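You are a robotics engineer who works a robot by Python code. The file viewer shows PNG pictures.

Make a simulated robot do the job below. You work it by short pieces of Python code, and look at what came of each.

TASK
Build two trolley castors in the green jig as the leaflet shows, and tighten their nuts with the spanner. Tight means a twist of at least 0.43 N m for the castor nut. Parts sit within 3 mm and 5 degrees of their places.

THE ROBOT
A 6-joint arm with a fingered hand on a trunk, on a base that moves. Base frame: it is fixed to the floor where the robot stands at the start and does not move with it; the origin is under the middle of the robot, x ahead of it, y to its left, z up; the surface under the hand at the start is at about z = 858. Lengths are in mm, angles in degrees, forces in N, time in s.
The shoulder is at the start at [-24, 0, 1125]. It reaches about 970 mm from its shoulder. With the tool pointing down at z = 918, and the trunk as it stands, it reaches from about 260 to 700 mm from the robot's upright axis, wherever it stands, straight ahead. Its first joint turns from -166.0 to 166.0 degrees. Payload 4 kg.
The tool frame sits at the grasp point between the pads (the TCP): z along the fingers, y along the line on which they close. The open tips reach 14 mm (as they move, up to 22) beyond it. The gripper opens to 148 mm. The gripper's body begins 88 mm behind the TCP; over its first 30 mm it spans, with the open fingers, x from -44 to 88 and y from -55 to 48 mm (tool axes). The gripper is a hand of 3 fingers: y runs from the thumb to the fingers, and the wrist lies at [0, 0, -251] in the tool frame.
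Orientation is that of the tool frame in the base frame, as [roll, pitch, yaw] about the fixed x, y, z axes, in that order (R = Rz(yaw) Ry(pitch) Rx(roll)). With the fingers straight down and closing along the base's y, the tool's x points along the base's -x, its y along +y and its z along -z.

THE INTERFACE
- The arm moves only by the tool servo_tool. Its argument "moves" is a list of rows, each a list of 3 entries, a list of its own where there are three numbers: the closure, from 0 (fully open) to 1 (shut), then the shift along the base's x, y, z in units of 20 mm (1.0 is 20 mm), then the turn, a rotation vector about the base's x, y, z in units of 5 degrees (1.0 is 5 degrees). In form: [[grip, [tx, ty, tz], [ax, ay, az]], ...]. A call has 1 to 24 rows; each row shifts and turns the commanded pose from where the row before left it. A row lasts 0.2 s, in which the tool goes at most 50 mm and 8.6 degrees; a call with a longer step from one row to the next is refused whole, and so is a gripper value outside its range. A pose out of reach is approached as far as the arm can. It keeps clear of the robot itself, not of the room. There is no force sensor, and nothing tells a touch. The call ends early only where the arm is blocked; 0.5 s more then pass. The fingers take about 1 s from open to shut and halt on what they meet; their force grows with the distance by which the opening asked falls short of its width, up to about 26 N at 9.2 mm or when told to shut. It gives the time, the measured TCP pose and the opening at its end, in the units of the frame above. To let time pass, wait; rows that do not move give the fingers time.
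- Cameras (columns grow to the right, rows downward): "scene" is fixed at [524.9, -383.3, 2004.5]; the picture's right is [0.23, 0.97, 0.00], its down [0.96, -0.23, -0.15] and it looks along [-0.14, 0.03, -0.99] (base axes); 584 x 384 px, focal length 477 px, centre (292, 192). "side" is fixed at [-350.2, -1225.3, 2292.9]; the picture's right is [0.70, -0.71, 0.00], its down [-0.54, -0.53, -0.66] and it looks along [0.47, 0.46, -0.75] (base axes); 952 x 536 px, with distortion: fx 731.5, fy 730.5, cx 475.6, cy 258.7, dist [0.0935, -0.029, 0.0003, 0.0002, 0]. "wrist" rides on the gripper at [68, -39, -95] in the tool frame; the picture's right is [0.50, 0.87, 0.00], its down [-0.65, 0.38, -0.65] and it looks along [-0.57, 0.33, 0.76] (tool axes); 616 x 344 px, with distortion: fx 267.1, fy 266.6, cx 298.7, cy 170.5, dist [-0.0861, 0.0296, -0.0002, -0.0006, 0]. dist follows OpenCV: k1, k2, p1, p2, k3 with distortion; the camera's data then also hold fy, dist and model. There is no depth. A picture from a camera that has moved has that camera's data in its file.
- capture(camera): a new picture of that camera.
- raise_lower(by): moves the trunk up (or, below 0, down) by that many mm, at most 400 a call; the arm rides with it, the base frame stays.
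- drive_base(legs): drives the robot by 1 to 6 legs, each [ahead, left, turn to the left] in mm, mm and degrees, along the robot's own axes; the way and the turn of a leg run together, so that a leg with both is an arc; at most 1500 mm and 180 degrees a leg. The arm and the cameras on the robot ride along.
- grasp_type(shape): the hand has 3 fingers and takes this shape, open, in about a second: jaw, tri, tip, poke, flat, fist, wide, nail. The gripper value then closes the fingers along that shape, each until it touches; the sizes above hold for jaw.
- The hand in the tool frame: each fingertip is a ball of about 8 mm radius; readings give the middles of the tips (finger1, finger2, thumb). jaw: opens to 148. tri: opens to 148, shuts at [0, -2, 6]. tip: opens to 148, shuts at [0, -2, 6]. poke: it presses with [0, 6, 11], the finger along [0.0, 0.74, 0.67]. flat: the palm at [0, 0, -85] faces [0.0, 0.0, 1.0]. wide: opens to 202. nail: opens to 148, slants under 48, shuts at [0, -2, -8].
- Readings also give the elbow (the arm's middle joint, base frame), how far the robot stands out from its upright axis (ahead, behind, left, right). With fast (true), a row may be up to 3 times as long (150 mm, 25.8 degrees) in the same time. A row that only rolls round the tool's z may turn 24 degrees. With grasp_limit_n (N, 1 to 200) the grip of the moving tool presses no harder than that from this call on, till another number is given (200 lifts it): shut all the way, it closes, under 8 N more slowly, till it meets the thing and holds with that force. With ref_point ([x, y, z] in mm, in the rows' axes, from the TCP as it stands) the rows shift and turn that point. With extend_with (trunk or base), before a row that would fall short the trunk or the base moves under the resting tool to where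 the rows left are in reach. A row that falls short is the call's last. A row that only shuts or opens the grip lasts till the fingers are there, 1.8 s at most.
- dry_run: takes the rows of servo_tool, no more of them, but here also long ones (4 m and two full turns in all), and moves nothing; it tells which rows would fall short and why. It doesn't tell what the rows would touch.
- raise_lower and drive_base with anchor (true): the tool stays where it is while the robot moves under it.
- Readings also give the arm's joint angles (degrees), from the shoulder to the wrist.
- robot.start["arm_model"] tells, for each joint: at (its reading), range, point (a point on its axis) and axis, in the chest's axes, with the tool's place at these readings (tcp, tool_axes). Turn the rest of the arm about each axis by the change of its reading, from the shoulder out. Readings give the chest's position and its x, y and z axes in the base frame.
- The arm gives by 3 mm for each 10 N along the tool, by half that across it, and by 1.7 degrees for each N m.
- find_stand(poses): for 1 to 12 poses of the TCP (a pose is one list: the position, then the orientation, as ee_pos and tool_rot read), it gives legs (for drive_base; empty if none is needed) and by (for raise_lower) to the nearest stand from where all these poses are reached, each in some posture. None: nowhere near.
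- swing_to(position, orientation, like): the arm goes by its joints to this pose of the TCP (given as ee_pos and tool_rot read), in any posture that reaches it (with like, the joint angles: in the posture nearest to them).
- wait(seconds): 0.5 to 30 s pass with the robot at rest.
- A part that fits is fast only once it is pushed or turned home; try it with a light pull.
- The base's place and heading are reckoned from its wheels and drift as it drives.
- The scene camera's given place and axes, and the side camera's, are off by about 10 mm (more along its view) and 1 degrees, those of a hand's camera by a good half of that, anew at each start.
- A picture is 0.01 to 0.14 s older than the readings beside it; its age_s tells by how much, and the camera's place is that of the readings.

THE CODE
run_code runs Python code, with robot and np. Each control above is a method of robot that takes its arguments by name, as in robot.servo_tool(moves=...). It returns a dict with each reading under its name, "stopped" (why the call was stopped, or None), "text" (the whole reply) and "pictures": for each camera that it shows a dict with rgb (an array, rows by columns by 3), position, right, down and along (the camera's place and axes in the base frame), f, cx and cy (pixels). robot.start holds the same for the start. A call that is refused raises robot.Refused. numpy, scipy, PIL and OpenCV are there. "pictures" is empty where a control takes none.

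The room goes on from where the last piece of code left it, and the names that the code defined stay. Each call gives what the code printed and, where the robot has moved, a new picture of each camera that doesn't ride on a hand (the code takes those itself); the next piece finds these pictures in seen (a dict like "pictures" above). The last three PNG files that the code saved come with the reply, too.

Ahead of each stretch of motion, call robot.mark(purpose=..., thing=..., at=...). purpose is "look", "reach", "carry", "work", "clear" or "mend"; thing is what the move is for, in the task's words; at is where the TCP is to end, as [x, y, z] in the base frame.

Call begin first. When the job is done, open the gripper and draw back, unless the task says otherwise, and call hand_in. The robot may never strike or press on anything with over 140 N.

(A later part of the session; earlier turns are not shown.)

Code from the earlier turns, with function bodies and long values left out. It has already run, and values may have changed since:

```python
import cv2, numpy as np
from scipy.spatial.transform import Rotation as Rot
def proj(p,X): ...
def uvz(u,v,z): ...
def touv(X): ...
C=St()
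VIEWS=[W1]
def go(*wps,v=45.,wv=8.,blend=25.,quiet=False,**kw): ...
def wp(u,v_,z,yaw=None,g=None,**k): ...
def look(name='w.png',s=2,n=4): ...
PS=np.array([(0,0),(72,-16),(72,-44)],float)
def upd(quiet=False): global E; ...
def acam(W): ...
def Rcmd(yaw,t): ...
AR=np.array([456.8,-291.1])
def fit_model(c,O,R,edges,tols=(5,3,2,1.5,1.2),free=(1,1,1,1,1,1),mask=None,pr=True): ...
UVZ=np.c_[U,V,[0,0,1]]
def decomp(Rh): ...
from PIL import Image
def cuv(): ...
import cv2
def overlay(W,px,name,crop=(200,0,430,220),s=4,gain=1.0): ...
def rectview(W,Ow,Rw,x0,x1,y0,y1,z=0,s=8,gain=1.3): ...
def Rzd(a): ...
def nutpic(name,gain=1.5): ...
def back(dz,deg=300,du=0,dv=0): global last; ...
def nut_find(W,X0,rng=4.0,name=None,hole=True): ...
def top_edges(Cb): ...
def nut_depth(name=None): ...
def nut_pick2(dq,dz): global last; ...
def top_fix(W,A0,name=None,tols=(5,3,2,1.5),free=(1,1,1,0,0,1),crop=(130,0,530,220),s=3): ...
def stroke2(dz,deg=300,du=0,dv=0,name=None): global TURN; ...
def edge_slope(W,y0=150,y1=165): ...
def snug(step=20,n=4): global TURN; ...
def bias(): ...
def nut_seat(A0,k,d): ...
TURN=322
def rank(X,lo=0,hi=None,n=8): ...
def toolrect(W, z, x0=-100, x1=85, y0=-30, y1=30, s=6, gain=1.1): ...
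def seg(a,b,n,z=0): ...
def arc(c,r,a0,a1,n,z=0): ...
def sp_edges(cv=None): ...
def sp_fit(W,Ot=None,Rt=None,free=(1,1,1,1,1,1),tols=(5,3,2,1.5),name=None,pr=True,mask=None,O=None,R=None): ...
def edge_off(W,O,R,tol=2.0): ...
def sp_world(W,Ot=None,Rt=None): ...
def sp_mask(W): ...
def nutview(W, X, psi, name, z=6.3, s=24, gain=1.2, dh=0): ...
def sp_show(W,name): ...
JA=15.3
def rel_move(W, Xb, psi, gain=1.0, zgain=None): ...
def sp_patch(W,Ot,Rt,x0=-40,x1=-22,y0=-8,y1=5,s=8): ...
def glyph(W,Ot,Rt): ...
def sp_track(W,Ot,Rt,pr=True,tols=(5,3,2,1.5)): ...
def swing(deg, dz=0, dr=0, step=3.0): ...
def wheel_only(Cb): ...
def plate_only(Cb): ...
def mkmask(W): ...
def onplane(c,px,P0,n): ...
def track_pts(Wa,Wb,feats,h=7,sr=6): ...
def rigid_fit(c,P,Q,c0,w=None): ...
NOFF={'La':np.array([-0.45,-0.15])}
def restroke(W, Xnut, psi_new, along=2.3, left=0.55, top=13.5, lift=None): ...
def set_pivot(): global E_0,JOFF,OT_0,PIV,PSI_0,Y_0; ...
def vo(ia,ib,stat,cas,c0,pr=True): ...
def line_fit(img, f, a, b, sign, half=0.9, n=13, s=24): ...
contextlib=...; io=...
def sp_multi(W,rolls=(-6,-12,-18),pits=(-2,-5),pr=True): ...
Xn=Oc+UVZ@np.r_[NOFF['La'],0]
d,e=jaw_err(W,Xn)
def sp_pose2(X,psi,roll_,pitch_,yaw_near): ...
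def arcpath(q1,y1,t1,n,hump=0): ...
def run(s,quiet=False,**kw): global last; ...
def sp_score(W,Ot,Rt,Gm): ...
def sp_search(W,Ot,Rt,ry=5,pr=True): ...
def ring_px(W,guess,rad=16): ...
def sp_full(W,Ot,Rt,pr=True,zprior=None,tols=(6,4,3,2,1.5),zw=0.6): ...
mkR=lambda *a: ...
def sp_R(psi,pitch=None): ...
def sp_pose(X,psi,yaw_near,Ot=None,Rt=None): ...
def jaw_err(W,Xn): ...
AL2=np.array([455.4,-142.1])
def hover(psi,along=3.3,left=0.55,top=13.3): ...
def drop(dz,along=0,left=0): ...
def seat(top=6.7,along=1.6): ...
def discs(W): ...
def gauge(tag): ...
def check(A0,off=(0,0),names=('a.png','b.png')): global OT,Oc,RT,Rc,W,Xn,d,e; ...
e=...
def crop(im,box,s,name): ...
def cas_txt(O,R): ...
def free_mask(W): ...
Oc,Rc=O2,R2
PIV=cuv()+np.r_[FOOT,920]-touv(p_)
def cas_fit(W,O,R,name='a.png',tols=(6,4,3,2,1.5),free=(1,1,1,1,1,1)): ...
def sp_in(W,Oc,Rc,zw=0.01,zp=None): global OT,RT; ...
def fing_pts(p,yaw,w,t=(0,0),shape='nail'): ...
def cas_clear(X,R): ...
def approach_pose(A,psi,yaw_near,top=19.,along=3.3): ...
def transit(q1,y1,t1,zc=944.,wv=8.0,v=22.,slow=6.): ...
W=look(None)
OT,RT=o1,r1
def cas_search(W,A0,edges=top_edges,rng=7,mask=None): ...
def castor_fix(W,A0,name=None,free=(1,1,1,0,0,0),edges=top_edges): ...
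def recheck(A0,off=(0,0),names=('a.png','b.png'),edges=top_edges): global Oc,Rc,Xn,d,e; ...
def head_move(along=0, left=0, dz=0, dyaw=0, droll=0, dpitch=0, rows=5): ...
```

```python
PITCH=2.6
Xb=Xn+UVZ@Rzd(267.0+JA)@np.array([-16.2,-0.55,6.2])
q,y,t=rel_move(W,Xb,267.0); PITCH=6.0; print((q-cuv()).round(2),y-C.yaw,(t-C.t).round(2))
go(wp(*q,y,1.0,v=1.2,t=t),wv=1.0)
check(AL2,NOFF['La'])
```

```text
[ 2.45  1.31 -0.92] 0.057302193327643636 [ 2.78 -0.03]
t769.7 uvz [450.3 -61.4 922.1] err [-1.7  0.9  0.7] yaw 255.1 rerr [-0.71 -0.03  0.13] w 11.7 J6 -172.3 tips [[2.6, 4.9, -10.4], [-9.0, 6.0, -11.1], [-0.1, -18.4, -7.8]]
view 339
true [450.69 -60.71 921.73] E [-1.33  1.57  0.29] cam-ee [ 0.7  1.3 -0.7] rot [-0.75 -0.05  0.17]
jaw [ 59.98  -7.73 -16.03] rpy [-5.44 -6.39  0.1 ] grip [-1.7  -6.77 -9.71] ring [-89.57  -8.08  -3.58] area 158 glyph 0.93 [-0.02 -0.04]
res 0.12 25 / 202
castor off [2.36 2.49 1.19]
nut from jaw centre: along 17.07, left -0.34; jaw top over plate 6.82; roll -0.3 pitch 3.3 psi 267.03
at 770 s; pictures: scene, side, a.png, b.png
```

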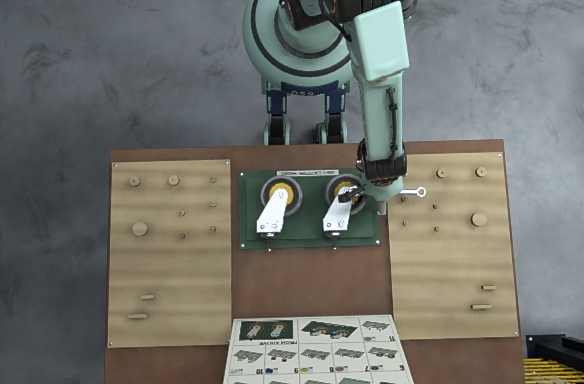

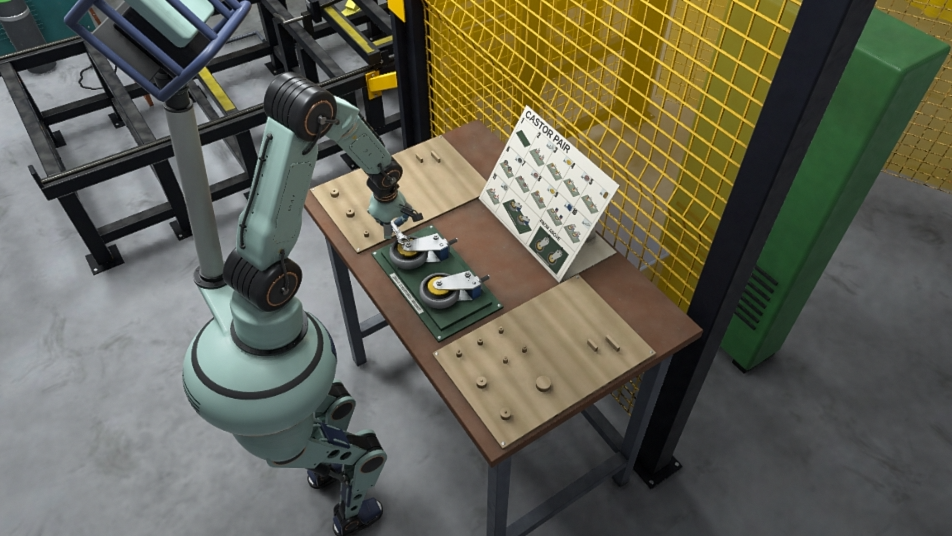

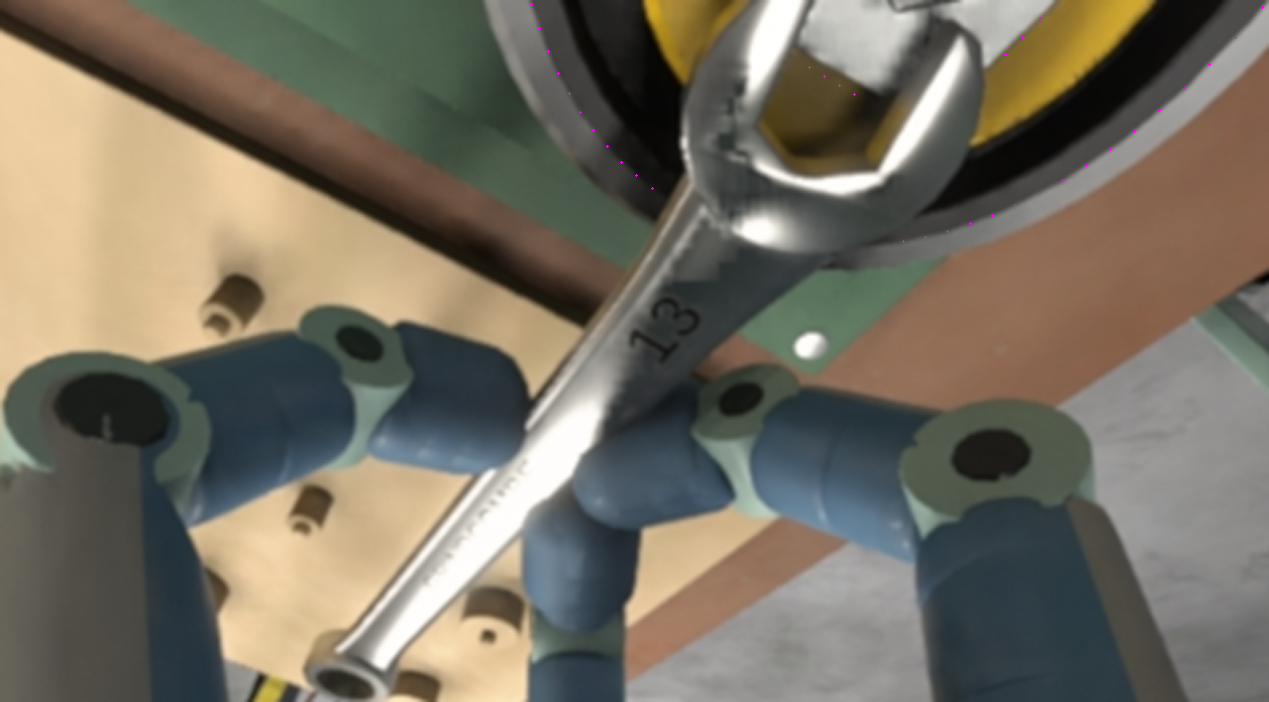

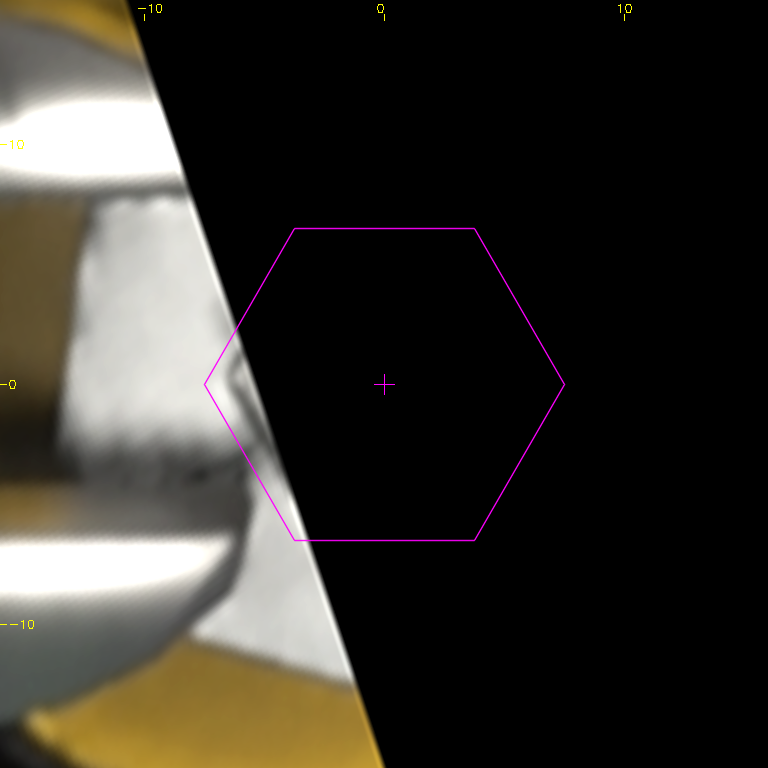

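```python
def slide_on(psi,along=2.8,left=0.5,top=6.3,pitch=None,v=1.8):
    global PITCH
    keep=PITCH; PITCH=e[1] if pitch is None else pitch
    X1=Xn+UVZ@Rzd(psi+JA)@np.array([-min(d[0]-0.8,15.2),-left,top]); X2=Xn+UVZ@Rzd(psi+JA)@np.array([-along,-left,top])
    qa,y,t=rel_move(W,X1,psi); qb,_,_=rel_move(W,X2,psi); PITCH=keep
    print('first',(qa-cuv()).round(2),round(y-C.yaw,2),(t-C.t).round(2))
    go(wp(*qa,y,1.0,v=1.6,t=t,b=0.5),wp(*qb,y,1.0,v=v,t=t),wv=1.5)
robot.mark(purpose='work',thing='spanner onto the left axle nut',at=list(uvz(*(cuv()+Rzd(e[2]+JA)@np.array([14.3,0,0])))))
slide_on(266.8,pitch=1.5)
check(AL2,NOFF['La'])
```

```text
first [-0.01 -2.19 -2.37] -0.12 [-1.68 -0.7 ]
t771.8 uvz [451.3 -75.8 919.3] err [-3.3  0.8  0.2] yaw 255.0 rerr [-0.56  0.23  0.3 ] w 11.7 J6 -170.8 tips [[2.6, 4.9, -10.4], [-9.0, 6.0, -11.1], [-0.1, -18.4, -7.8]]
view 340
true [452.44 -75.81 918.52] E [-2.17  0.78 -0.54] cam-ee [ 2.3 -0.  -1.6] rot [-0.55  0.21  0.34]
jaw [ 59.84  -7.52 -16.81] rpy [-5.21 -7.11 -0.07] grip [-1.75 -6.74 -9.72] ring [-89.53  -8.29  -2.48] area 169 glyph 0.93 [-0.04 -0.08]
res 0.44 22 / 202
castor off [2.08 1.09 1.95]
nut from jaw centre: along 3.54, left 0.96; jaw top over plate 5.24; roll -0.2 pitch 1.0 psi 266.73
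at 772 s; pictures: scene, side, a.png, b.png
```

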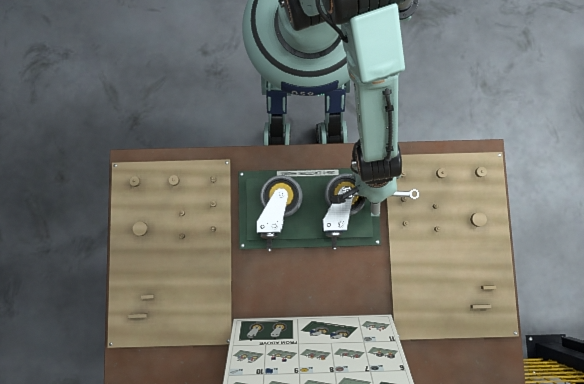

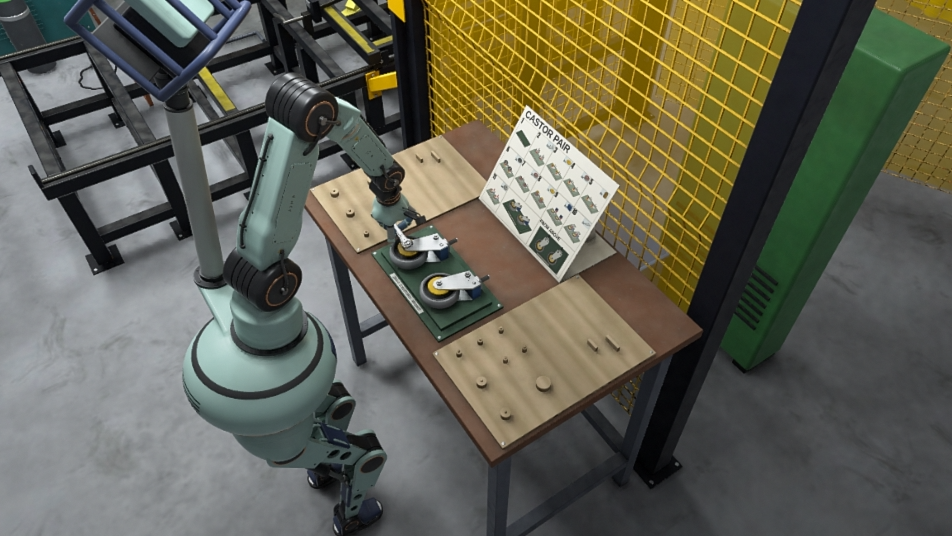

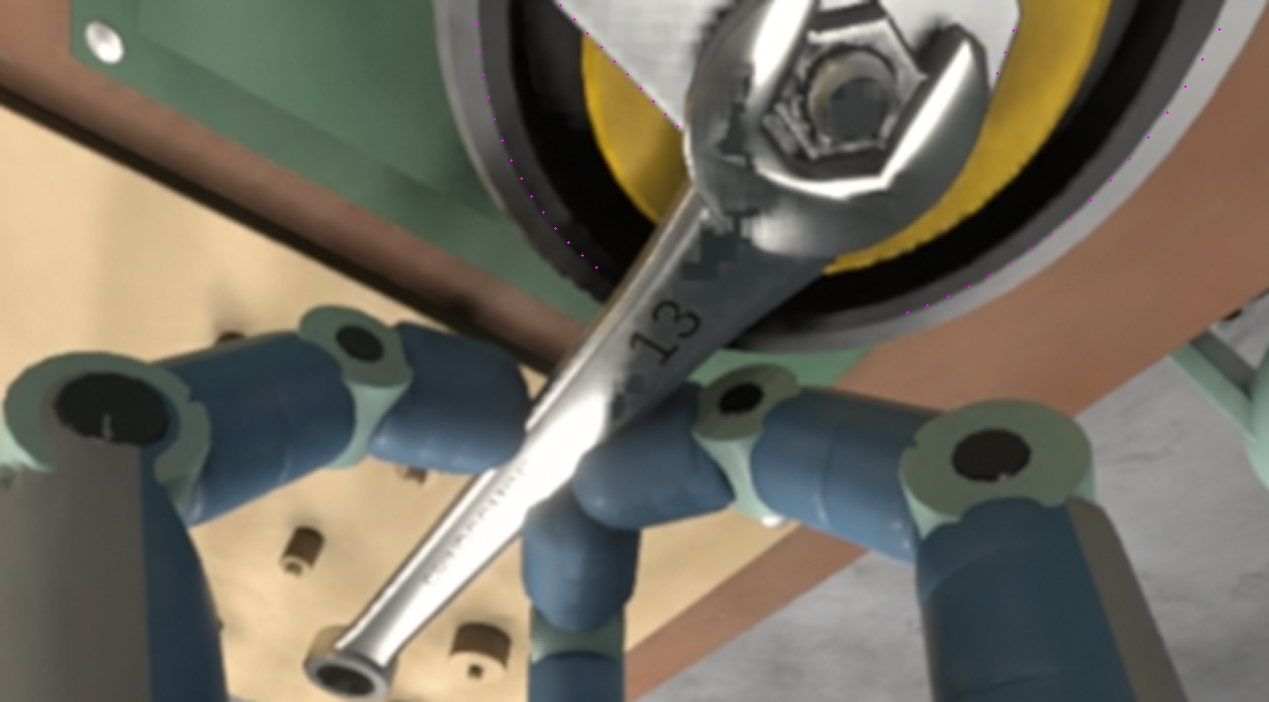

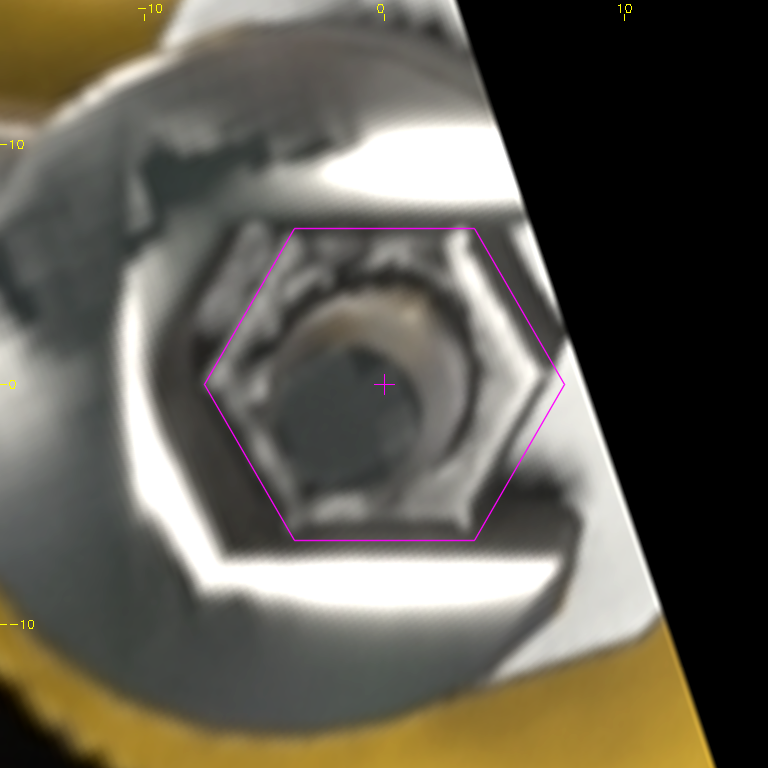

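```python
def castor_fix(W,A0,name=None,free=(1,1,1,0,0,0),edges=top_edges,guess=None):
    global COFF
    c_,p_,R_=acam(W); mk=mkmask(W); res=[]
    st0=[cas_search(W,A0,edges)]+[uvz(*(np.r_[A0,920.2]+COFF+k)) for k in ([0,0,0],[0,0,-1],[0.7,0.7,0],[-0.7,-0.7,0])]
    for O in st0:
        buf=io.StringIO()
        with contextlib.redirect_stdout(buf): O,R,px=fit_model(c_,O,UVZ@Rzd(0.2),edges,(3,2,1.5),free,mask=mk,pr=True)
        w_=buf.getvalue().split(); res.append((int(w_[2])-20*float(w_[1]),O,R,buf.getvalue().strip()))
    _,O,R,tx=max(res,key=lambda r:r[0]); COFF=touv(O)-np.r_[A0,920.2]
    print(tx,'castor off',COFF.round(2))
    if name:
        px=proj(c_,O+top_edges(R.T@(np.array(c_['position'])-O))[0]@R.T)
        ok=(px[:,0]>0)&(px[:,0]<615)&(px[:,1]>0)&(px[:,1]<343); px=px[ok]
        overlay(W,[px[mk(px)]],name,(100,0,570,260),2.7)
    return O,R
COFF=np.array([2.1,2.7,0.3])
recheck(AL2,NOFF['La'])
def tilt(W):
    c_,p_,R_=acam(W); O,R,px=fit_model(c_,Oc,Rc,top_edges,(3,2,1.5),(1,1,1,1,1,0),mask=mkmask(W),pr=False)
    print('tilt',Rot.from_matrix(UVZ.T@R).as_euler('xyz',degrees=True).round(2))
tilt(W); set_pivot(); gauge('La4 seated')
robot.mark(purpose='work',thing='left axle nut, tighten with the spanner',at=list(uvz(*(PIV+Rzd(-12)@(cuv()-PIV)))))
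swing(12,step=1.5)
check(AL2,NOFF['La']); tilt(W); gauge('La4')
```

```text
res 0.09 42 / 202 castor off [1.44 2.29 0.84]
nut from jaw centre: along 2.24, left 0.59; jaw top over plate 6.35; roll -0.2 pitch 1.0 psi 266.73
tilt [ 1.38 -0.43  0.19]
{'tag': 'La4 seated', 'cmd': 0.0, 'span': 0.0, 'give': 0.0, 'lag': -0.0, 'rad': 0.0, 'dz': 0.0, 'perp': -6.47, 'twist': 0.0, 'rz': 0.34, 'view': 340.0} [373.11 147.03 232.95 126.89 466.4  168.23 142.5  151.3 ]
t774.0 uvz [461.2 -75.8 917.6] err [-6.8  1.3 -1.5] yaw 243.0 rerr [-0.69  0.39  0.2 ] w 11.7 J6 -153.0 tips [[2.7, 7.6, -10.0], [-7.9, 8.6, -11.6], [0.3, -15.5, -8.6]]
view 341
true [461.36 -75.69 917.33] E [-6.64  1.4  -1.73] cam-ee [ 0.3  0.2 -0.5] rot [-0.68  0.34  0.16]
jaw [ 59.   -12.3  -19.49] rpy [10.48 -9.39  5.97] grip [-1.79 -4.96 -9.7 ] ring [-88.82   3.75   0.76] area 200 glyph 0.73 [-0.01 -0.04]
res 0.45 24 / 202 castor off [1.91 1.96 0.95]
nut from jaw centre: along 2.59, left 1.01; jaw top over plate 8.42; roll 15.0 pitch -6.2 psi 259.77
tilt [ 1.66 -0.03  0.2 ]
{'tag': 'La4', 'cmd': 12.0, 'span': 6.96, 'give': 4.51, 'lag': 5.03, 'rad': 0.24, 'dz': -1.3, 'perp': -4.69, 'twist': 6.04, 'rz': 0.16, 'view': 341.0} [376.76 149.57 237.13 129.13 469.91 170.34 146.58 151.47]
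at 774 s; pictures: scene, side, a.png, b.png
```

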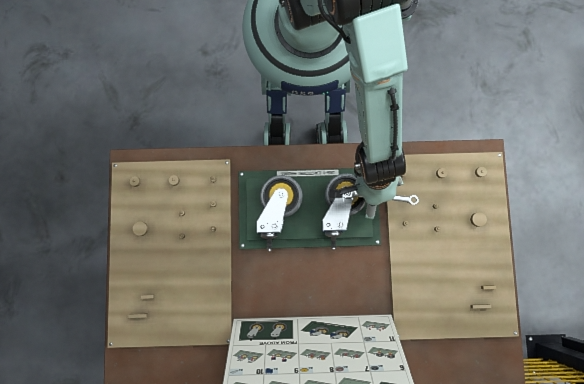

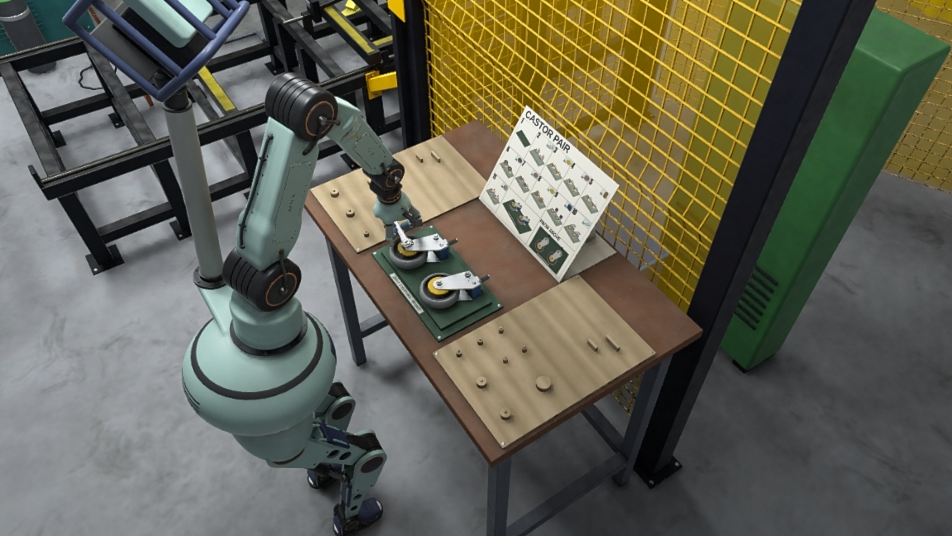

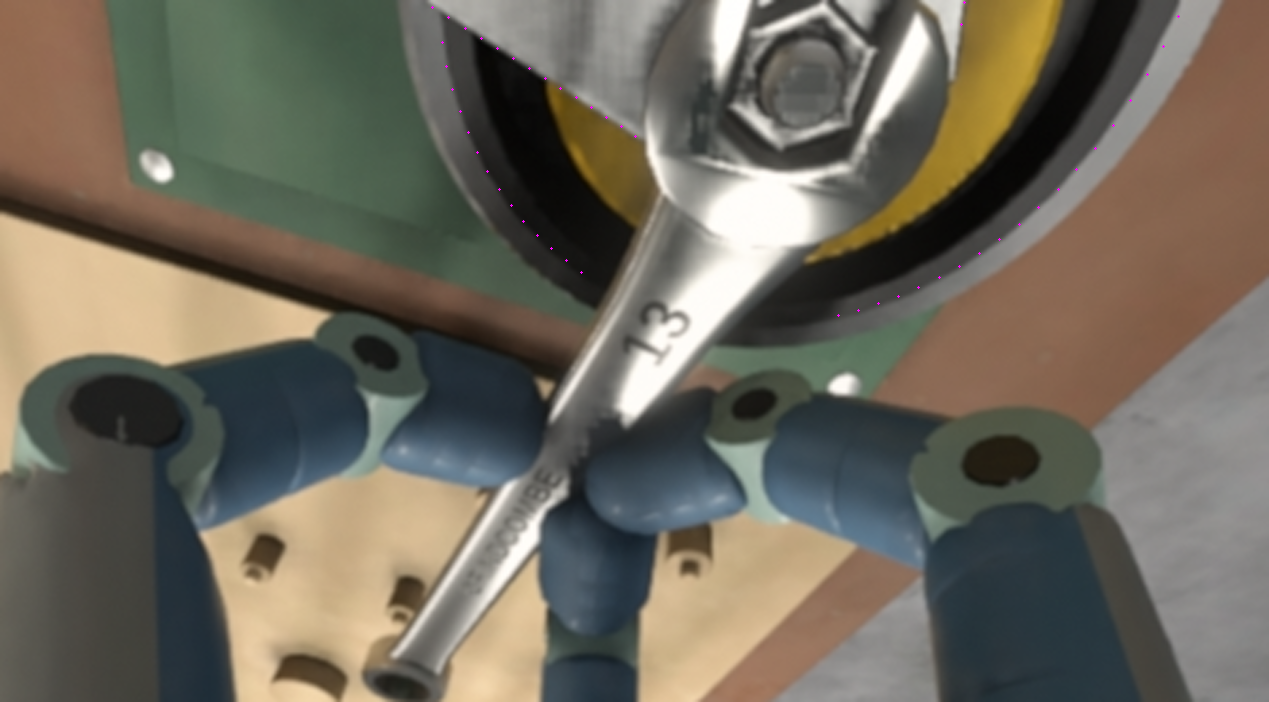

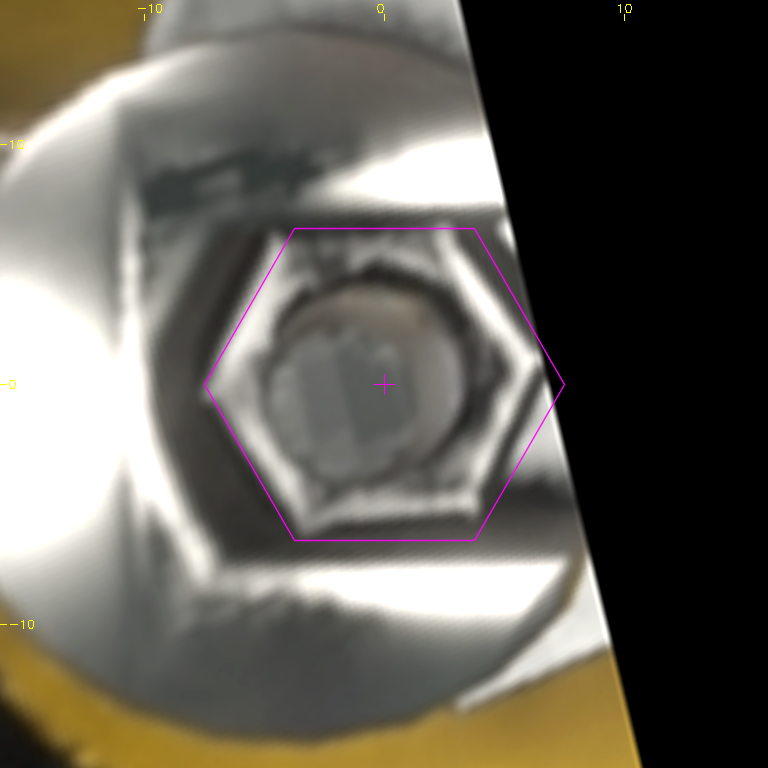

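```python
swing(-7.8,dz=0.8,step=1.6)
W=look(None); upd()
OT,RT=sp_search(W,OT,RT,pr=False)
sp_full(W,OT,RT,zw=0.01)
OT,RT=sp_full(W,OT,RT,zprior=-9.7,zw=12)
recheck(AL2,NOFF['La']); tilt(W); gauge('La4 off')
```

```text
t775.3 uvz [456.7 -76.3 920.2] err [-2.6  0.2  0.3] yaw 250.8 rerr [-0.56  0.07  0.17] w 12.2 J6 -163.9 tips [[3.1, 7.4, -9.9], [-9.2, 7.4, -9.7], [0.4, -16.5, -8.6]]
view 342
true [456.81 -75.96 919.97] E [-2.49  0.49  0.11] cam-ee [ 0.2  0.7 -0.5] rot [-0.65 -0.06  0.16]
jaw [ 59.44  -8.4  -16.46] rpy [-7.26 -9.33  2.1 ] grip [-1.77 -5.32 -7.01] ring [-89.19  -3.68   3.67] area 181 glyph 0.89 [-0.01 -0.01]
jaw [ 60.61 -10.22 -20.26] rpy [ -6.76 -10.39   2.64] grip [-0.38 -6.57 -9.68] ring [-87.58  -4.1    2.6 ] area 181 glyph 0.84 [ 0.02 -0.04]
res 0.19 35 / 202 castor off [1.66 2.28 1.23]
nut from jaw centre: along 0.23, left -0.59; jaw top over plate 11.08; roll -2.0 pitch -2.2 psi 264.73
tilt [ 1.39 -0.14  0.2 ]
{'tag': 'La4 off', 'cmd': 4.2, 'span': 2.0, 'give': 0.32, 'lag': 0.54, 'rad': -0.29, 'dz': 0.26, 'perp': -6.32, 'twist': 2.71, 'rz': 0.16, 'view': 342.0} [375.82 148.87 236.54 128.92 468.42 169.42 145.78 151.4 ]
at 775 s; pictures: scene, side, a.png, b.png
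```

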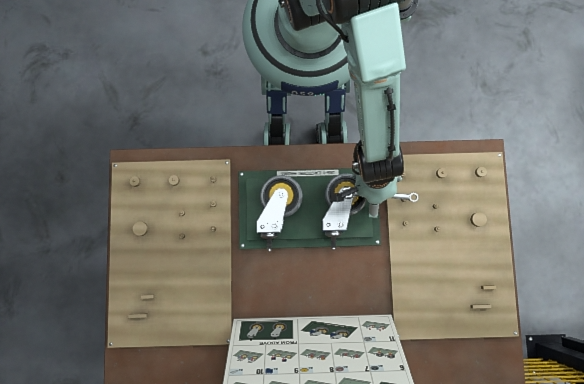

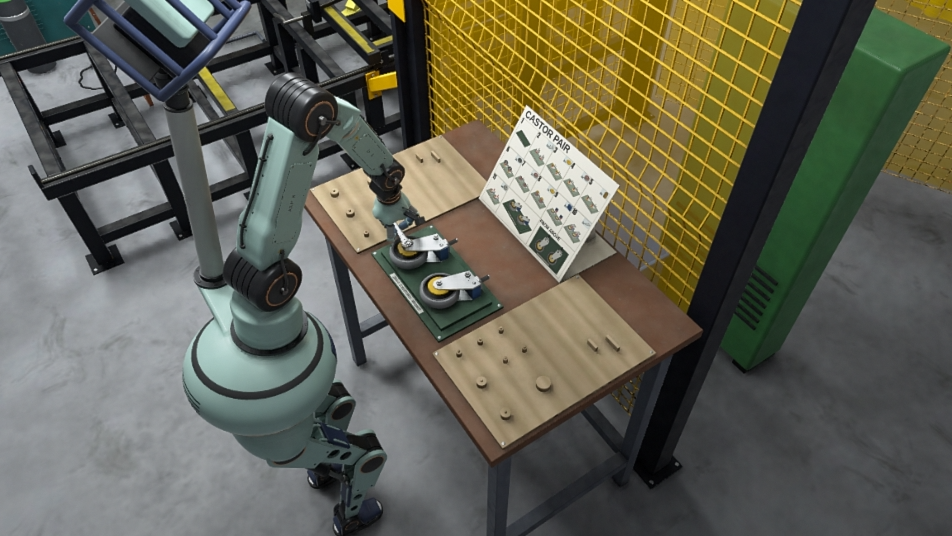

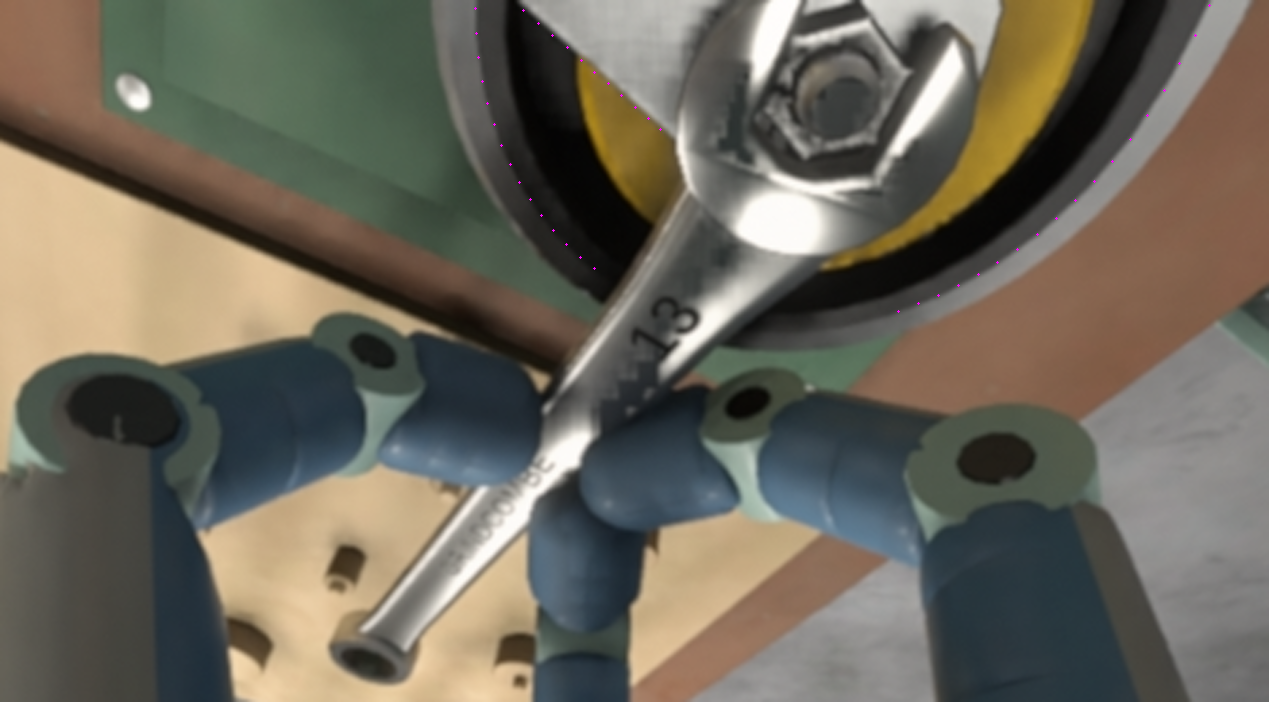

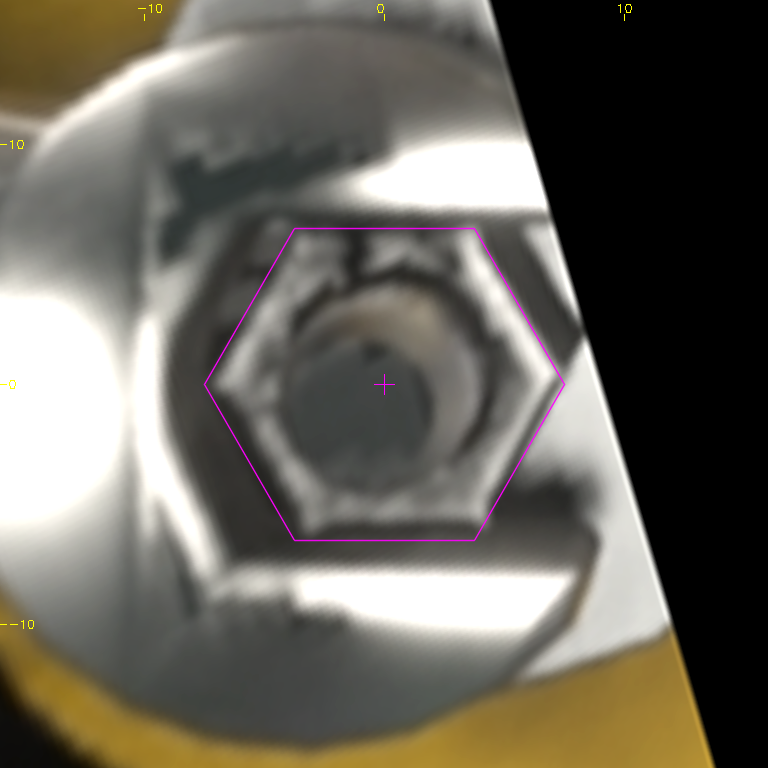

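```python
for zp in (-8,-7,-6):
    OT,RT=sp_full(W,OT,RT,zprior=zp,zw=12); d,e=jaw_err(W,Xn)
print(TURN)
ims=[]
def nut_tile(Wv,O_,R__,h,hd,z=6.0,s=14):
    Wg=dict(Wv); Wg['rgb']=(255*(Wv['rgb']/255.)**0.8).astype(np.uint8)
    im,f=rectview(Wg,O_+R__@np.r_[h,0],UVZ,-12,12,-12,12,z=z,s=s,gain=1.0)
    a=np.radians(np.arange(7)*60+hd);cv2.polylines(im,[np.array([f((9.5*np.cos(x),9.5*np.sin(x))) for x in a])],False,(0,255,255),1,cv2.LINE_AA)
    for x in a: cv2.line(im,f((8*np.cos(x),8*np.sin(x))),f((9.5*np.cos(x),9.5*np.sin(x))),(0,255,255),1,cv2.LINE_AA)
    return im
for i in (321,324,325,327):
    Ow,Rw=top_fix(VIEWS[i],AL2,None); ims.append(nut_tile(VIEWS[i],Ow,Rw,PS[1],12.8+15.3))
Image.fromarray(np.hstack(ims)).save('a.png')
```

```text
jaw [ 59.86  -9.06 -17.85] rpy [-7.13 -9.72  2.3 ] grip [-1.27 -5.77 -7.99] ring [-88.61  -3.83   3.29] area 181 glyph 0.88 [ 0.01 -0.02]
nut from jaw centre: along 1.55, left 0.00; jaw top over plate 8.70; roll -2.2 pitch -1.4 psi 264.45
jaw [ 59.44  -8.39 -16.44] rpy [-7.42 -9.32  2.11] grip [-1.77 -5.31 -7.  ] ring [-89.2   -3.68   3.67] area 181 glyph 0.89 [-0.01 -0.  ]
nut from jaw centre: along 2.30, left 0.35; jaw top over plate 7.30; roll -2.4 pitch -1.0 psi 264.29
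jaw [ 59.03  -7.7  -15.04] rpy [-7.83 -8.93  1.9 ] grip [-2.25 -4.84 -6.03] ring [-89.75  -3.54   4.06] area 181 glyph 0.89 [-0.04  0.03]
nut from jaw centre: along 3.03, left 0.72; jaw top over plate 5.92; roll -2.7 pitch -0.4 psi 264.12
1497
res 0.26 29 / 203
plate off [ 2.22  2.39 -0.5 ] hd -0.21
res 0.1 33 / 204
plate off [ 1.17  2.17 -0.32] hd 0.29
res 0.16 38 / 213
plate off [ 0.78  2.18 -1.26] hd 0.73
res 0.14 37 / 219
plate off [ 0.14  1.69 -0.27] hd 0.71
at 775 s; pictures: a.png
```

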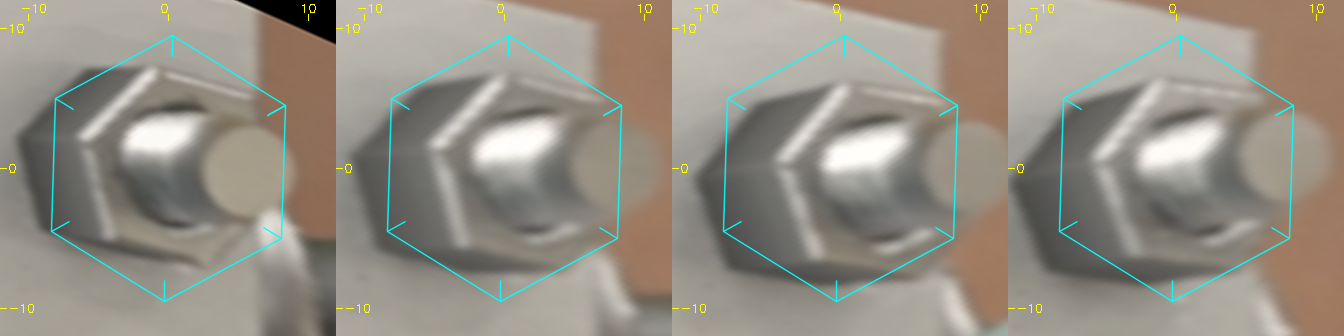

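```python
def tiles_for(ids,A0,h,hd,name,s=8,ncol=7):
    ims=[]
    for i in ids:
        Wv=VIEWS[i]; c_,p_,R_=acam(Wv); X=uvz(A0[0]+h[0]+1,A0[1]+h[1]+1.5,920.2)
        px=proj(c_,X+[0,0,6]); 
        if (X-np.array(c_['position']))@np.array(c_['along'])<20 or not(5<px[0]<610 and 5<px[1]<340): continue
        Wg=dict(Wv); Wg['rgb']=(255*(Wv['rgb']/255.)**0.8).astype(np.uint8)
        im,f=rectview(Wg,X,UVZ,-12,12,-12,12,z=6,s=s,gain=1.0)
        cv2.putText(im,'%d t%.0f'%(i,Wv['r']['time']),(30,im.shape[0]-6),0,0.5,(0,255,255),1); ims.append(im)
    while len(ims)%ncol: ims.append(ims[0]*0)
    Image.fromarray(np.vstack([np.hstack(ims[k:k+ncol]) for k in range(0,len(ims),ncol)])).save(name)
tiles_for([i for i in range(262,343) if i not in (314,318,319,328)],AL2,PS[1],0,'a.png')
```

```text
at 775 s; pictures: a.png
```

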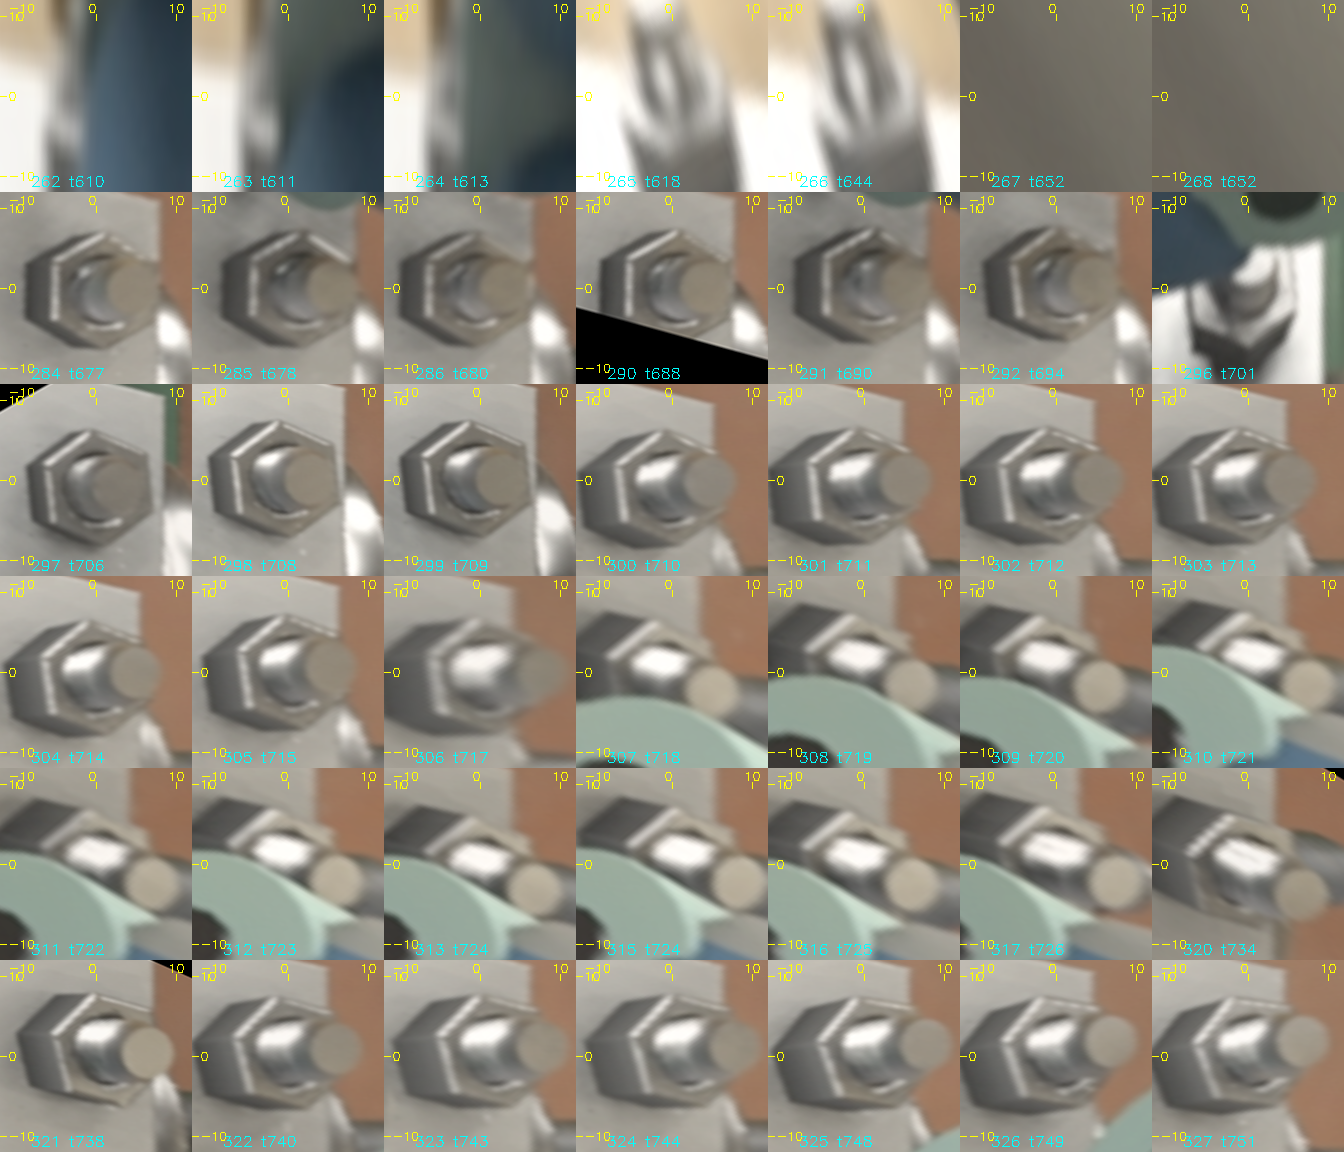

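```python
ids=[i for i in range(250,343) if i not in (314,318,319,328)]
tiles_for([i for i in ids if i in (255,258,260,262,263,264,265,266,267,268,293,296,297,298,300,301,303,305,306,307,313,317,320,321,322,324,325,326,327)],AR,PS[0],0,'a.png')
tiles_for([i for i in ids if i in (255,258,260,262,263,264,265,266,267,268,296,297,298,300,301,303,305,306,307,313,317,320,321,322,324,325,326,327)],AR,PS[1],0,'b.png')
tiles_for([i for i in ids if i in (277,278,279,285,286,287,288,291,292,293,294,295,307,308,309,310,313,315,316,317,320,329,330,332,335,337,340,341,342)],AL2,PS[0],0,'c.png')
```

```text
at 775 s; pictures: a.png, b.png, c.png
```

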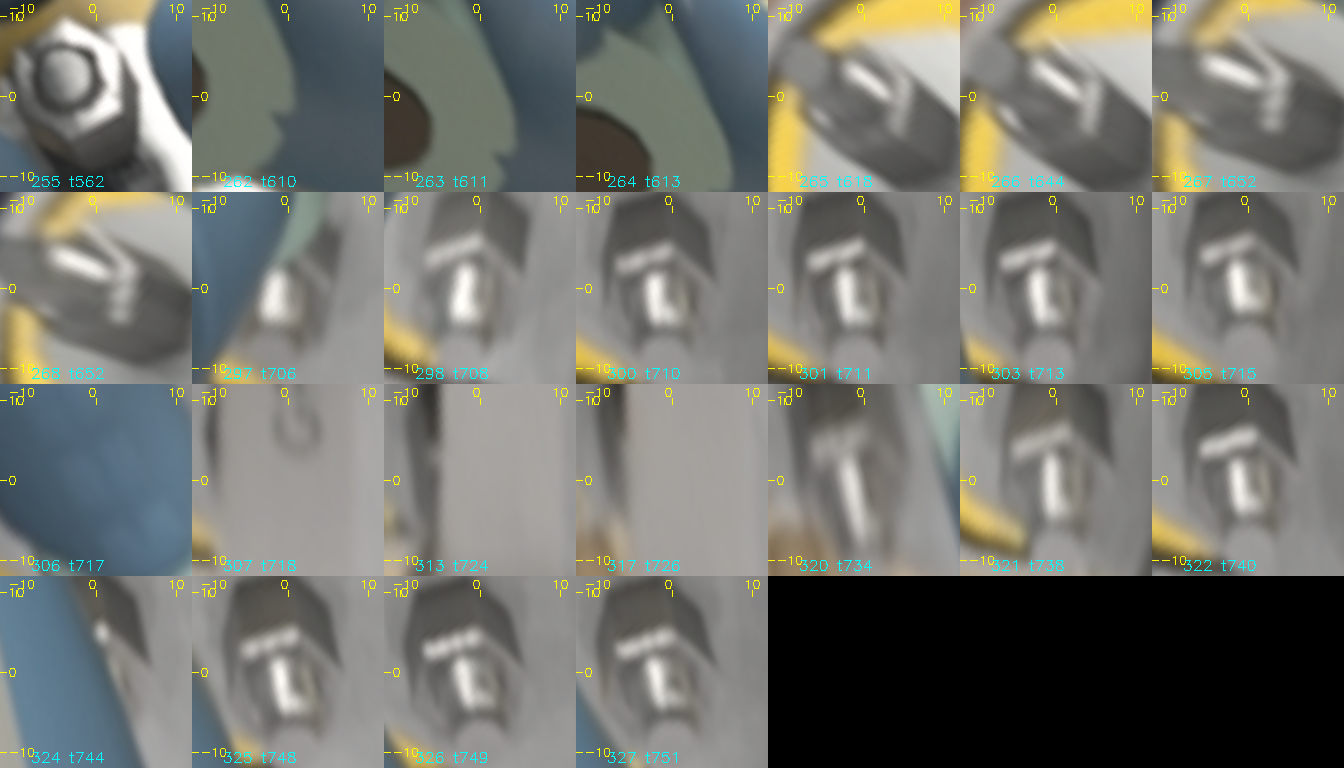

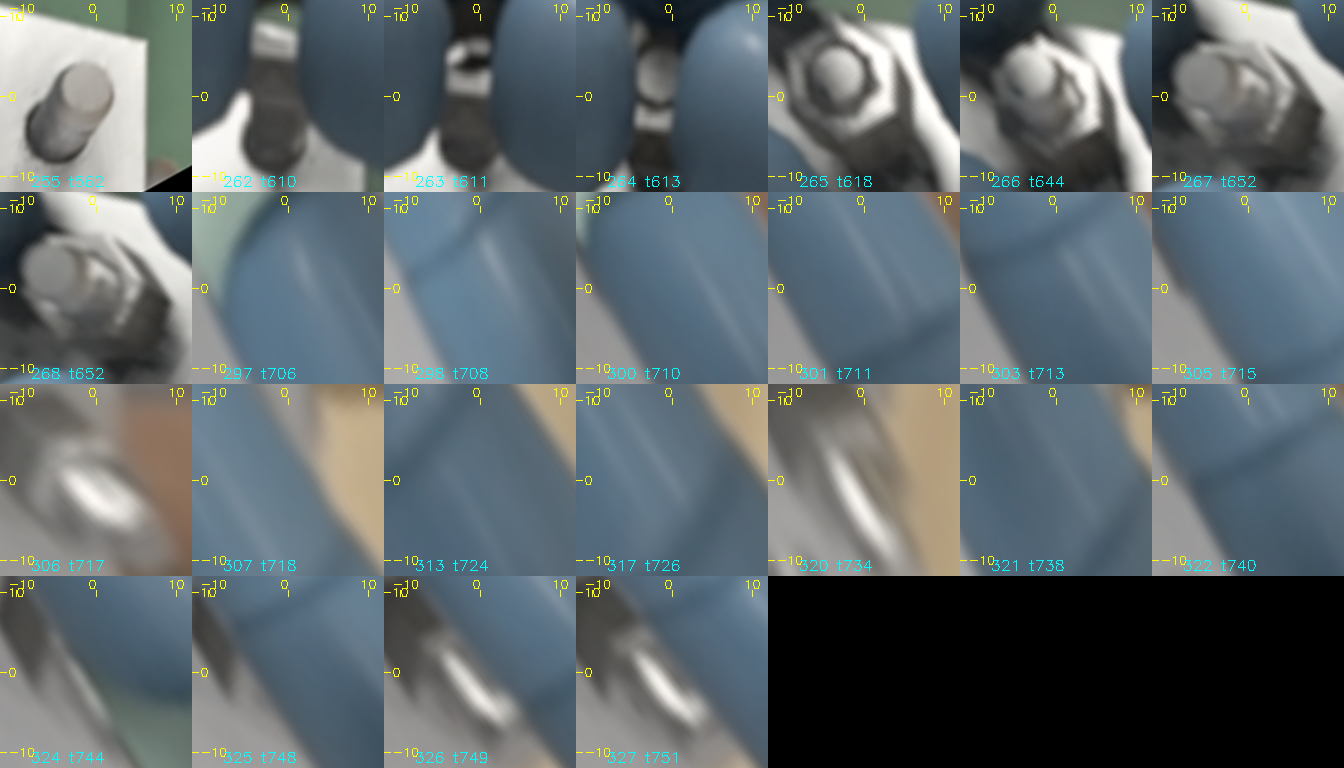

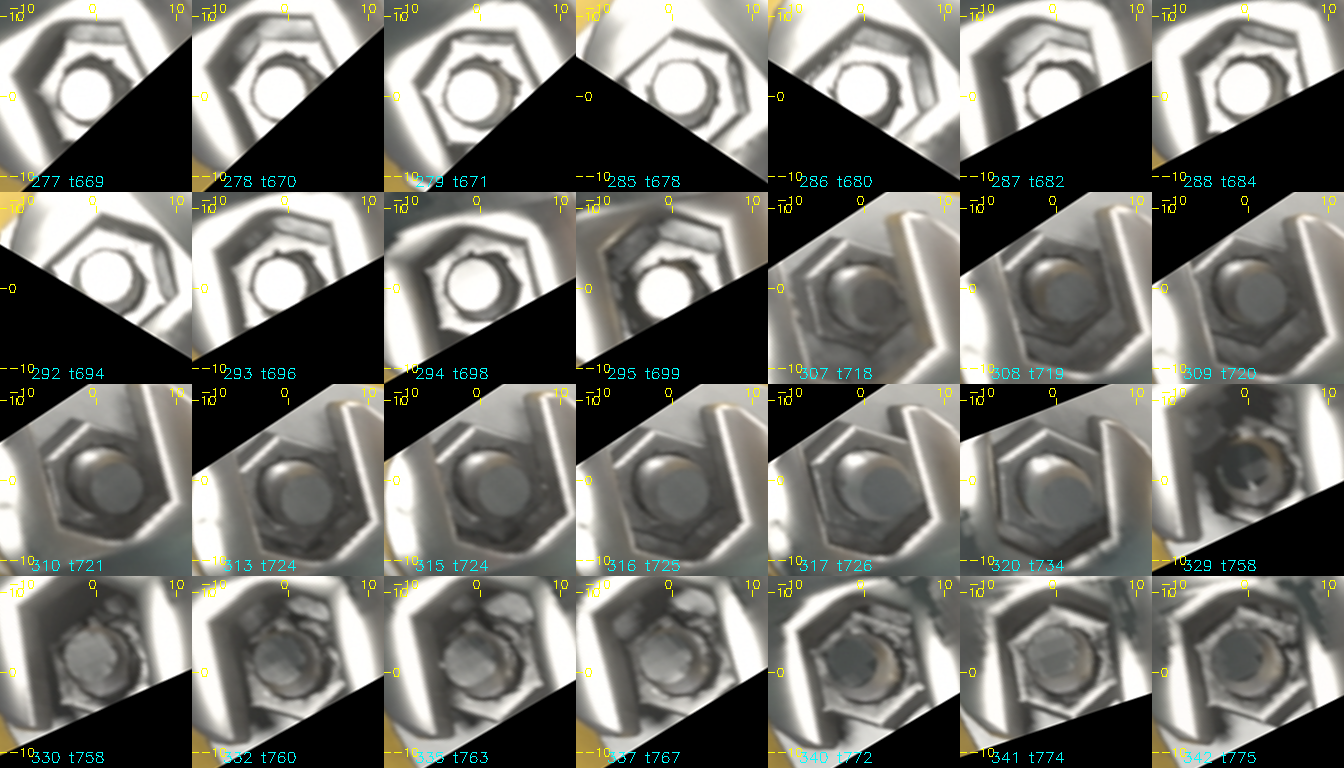

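```python
OT,RT=sp_full(W,OT,RT,zprior=-6.7,zw=12); d,e=jaw_err(W,Xn); ZG=-6.7
def slide_off(dist=14.5,dz=0.8,rows=5):
    q0=cuv(); dd=Rzd(e[2]+JA)@np.array([-dist,0,dz]); f=np.cumsum([0.6,0.8]+[1.2]*(rows-2)); f=f/f[-1]
    return np.array([np.r_[uvz(*(q0+dd*k)),C.yaw,1.0,C.t] for k in f])
def from_end(s,fn,*a,**k):
    keep=(C.p.copy(),C.yaw,C.t.copy()); C.p=s[-1][:3].copy(); C.yaw=float(s[-1][3]); C.t=s[-1][5:7].copy()
    try: s2=fn(*a,**k)
    finally: C.p,C.yaw,C.t=keep
    return np.vstack([s,s2])
PITCH=2.5
LL=np.array([456.9,-140.0])+PS[1]
q1,y1,t1=approach_pose(LL,250.,240,top=20.,along=2.0); q1=q1-np.array([-1.5,0.7,-0.7]); print(q1,y1,t1)
robot.mark(purpose='clear',thing='spanner off the left axle nut',at=list(uvz(*(cuv()+Rzd(e[2]+JA)@np.array([-14.5,0,0.8])))))
s=slide_off(); run(s,quiet=True)
robot.mark(purpose='carry',thing='spanner to the left rear nut',at=list(uvz(*q1)))
run(transit(q1,y1,t1,zc=q1[2]+2,v=16,slow=4))
W=look('w.png'); upd()
OT,RT=sp_search(W,OT,RT,pr=False); OT,RT=sp_full(W,OT,RT,zprior=ZG,zw=12)
Oc,Rc=castor_fix(W,AL2,'a.png'); Xn=Oc+Rc@np.r_[PS[1],0]; d,e=jaw_err(W,Xn); nutview(W,Xn,e[2],'b.png',gain=1.1)
```

```text
jaw [ 59.32  -8.18 -16.02] rpy [-7.48 -9.2   2.04] grip [-1.91 -5.17 -6.71] ring [-89.36  -3.64   3.79] area 181 glyph 0.89 [-0.02  0.  ]
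nut from jaw centre: along 2.51, left 0.46; jaw top over plate 6.89; roll -2.4 pitch -0.8 psi 264.24
[546.19610204 -94.97631445 936.52855449] 236.60101500725648 [  8.60093674 -10.34882755]
t779.5 uvz [543.1 -93.1 939.4] err [-3.   1.8  2.9] yaw 236.6 rerr [-1.1   0.99 -0.37] w 4.3 J6 -154.2 tips [[-5.7, 5.7, -12.8], [-9.3, 0.0, -11.1], [0.4, -8.8, -12.7]]
view 343
true [543.26 -92.55 938.62] E [-2.93  2.42  2.09] cam-ee [ 0.2  1.2 -1.6] rot [-0.56  0.54  0.11]
jaw [ 54.85  -5.18 -13.1 ] rpy [-4.14 -6.45 -5.66] grip [ -6.61 -10.41  -6.7 ] ring [-93.91 -20.44  -0.51] area 514 glyph 0.22 [1.47 0.96]
numpy/_core/fromnumeric.py:3860: RuntimeWarning: Mean of empty slice.
  return _methods._mean(a, axis=axis, dtype=dtype,
numpy/_core/_methods.py:144: RuntimeWarning: invalid value encountered in scalar divide
  ret = ret.dtype.type(ret / rcount)
res 0.12 5 / 199 castor off [ 32.1  -31.22  75.93]
nut from jaw centre: along 34.77, left 41.01; jaw top over plate -54.71; roll 2.2 pitch 4.8 psi 242.81
at 780 s; pictures: scene, side, w.png, a.png, b.png
```

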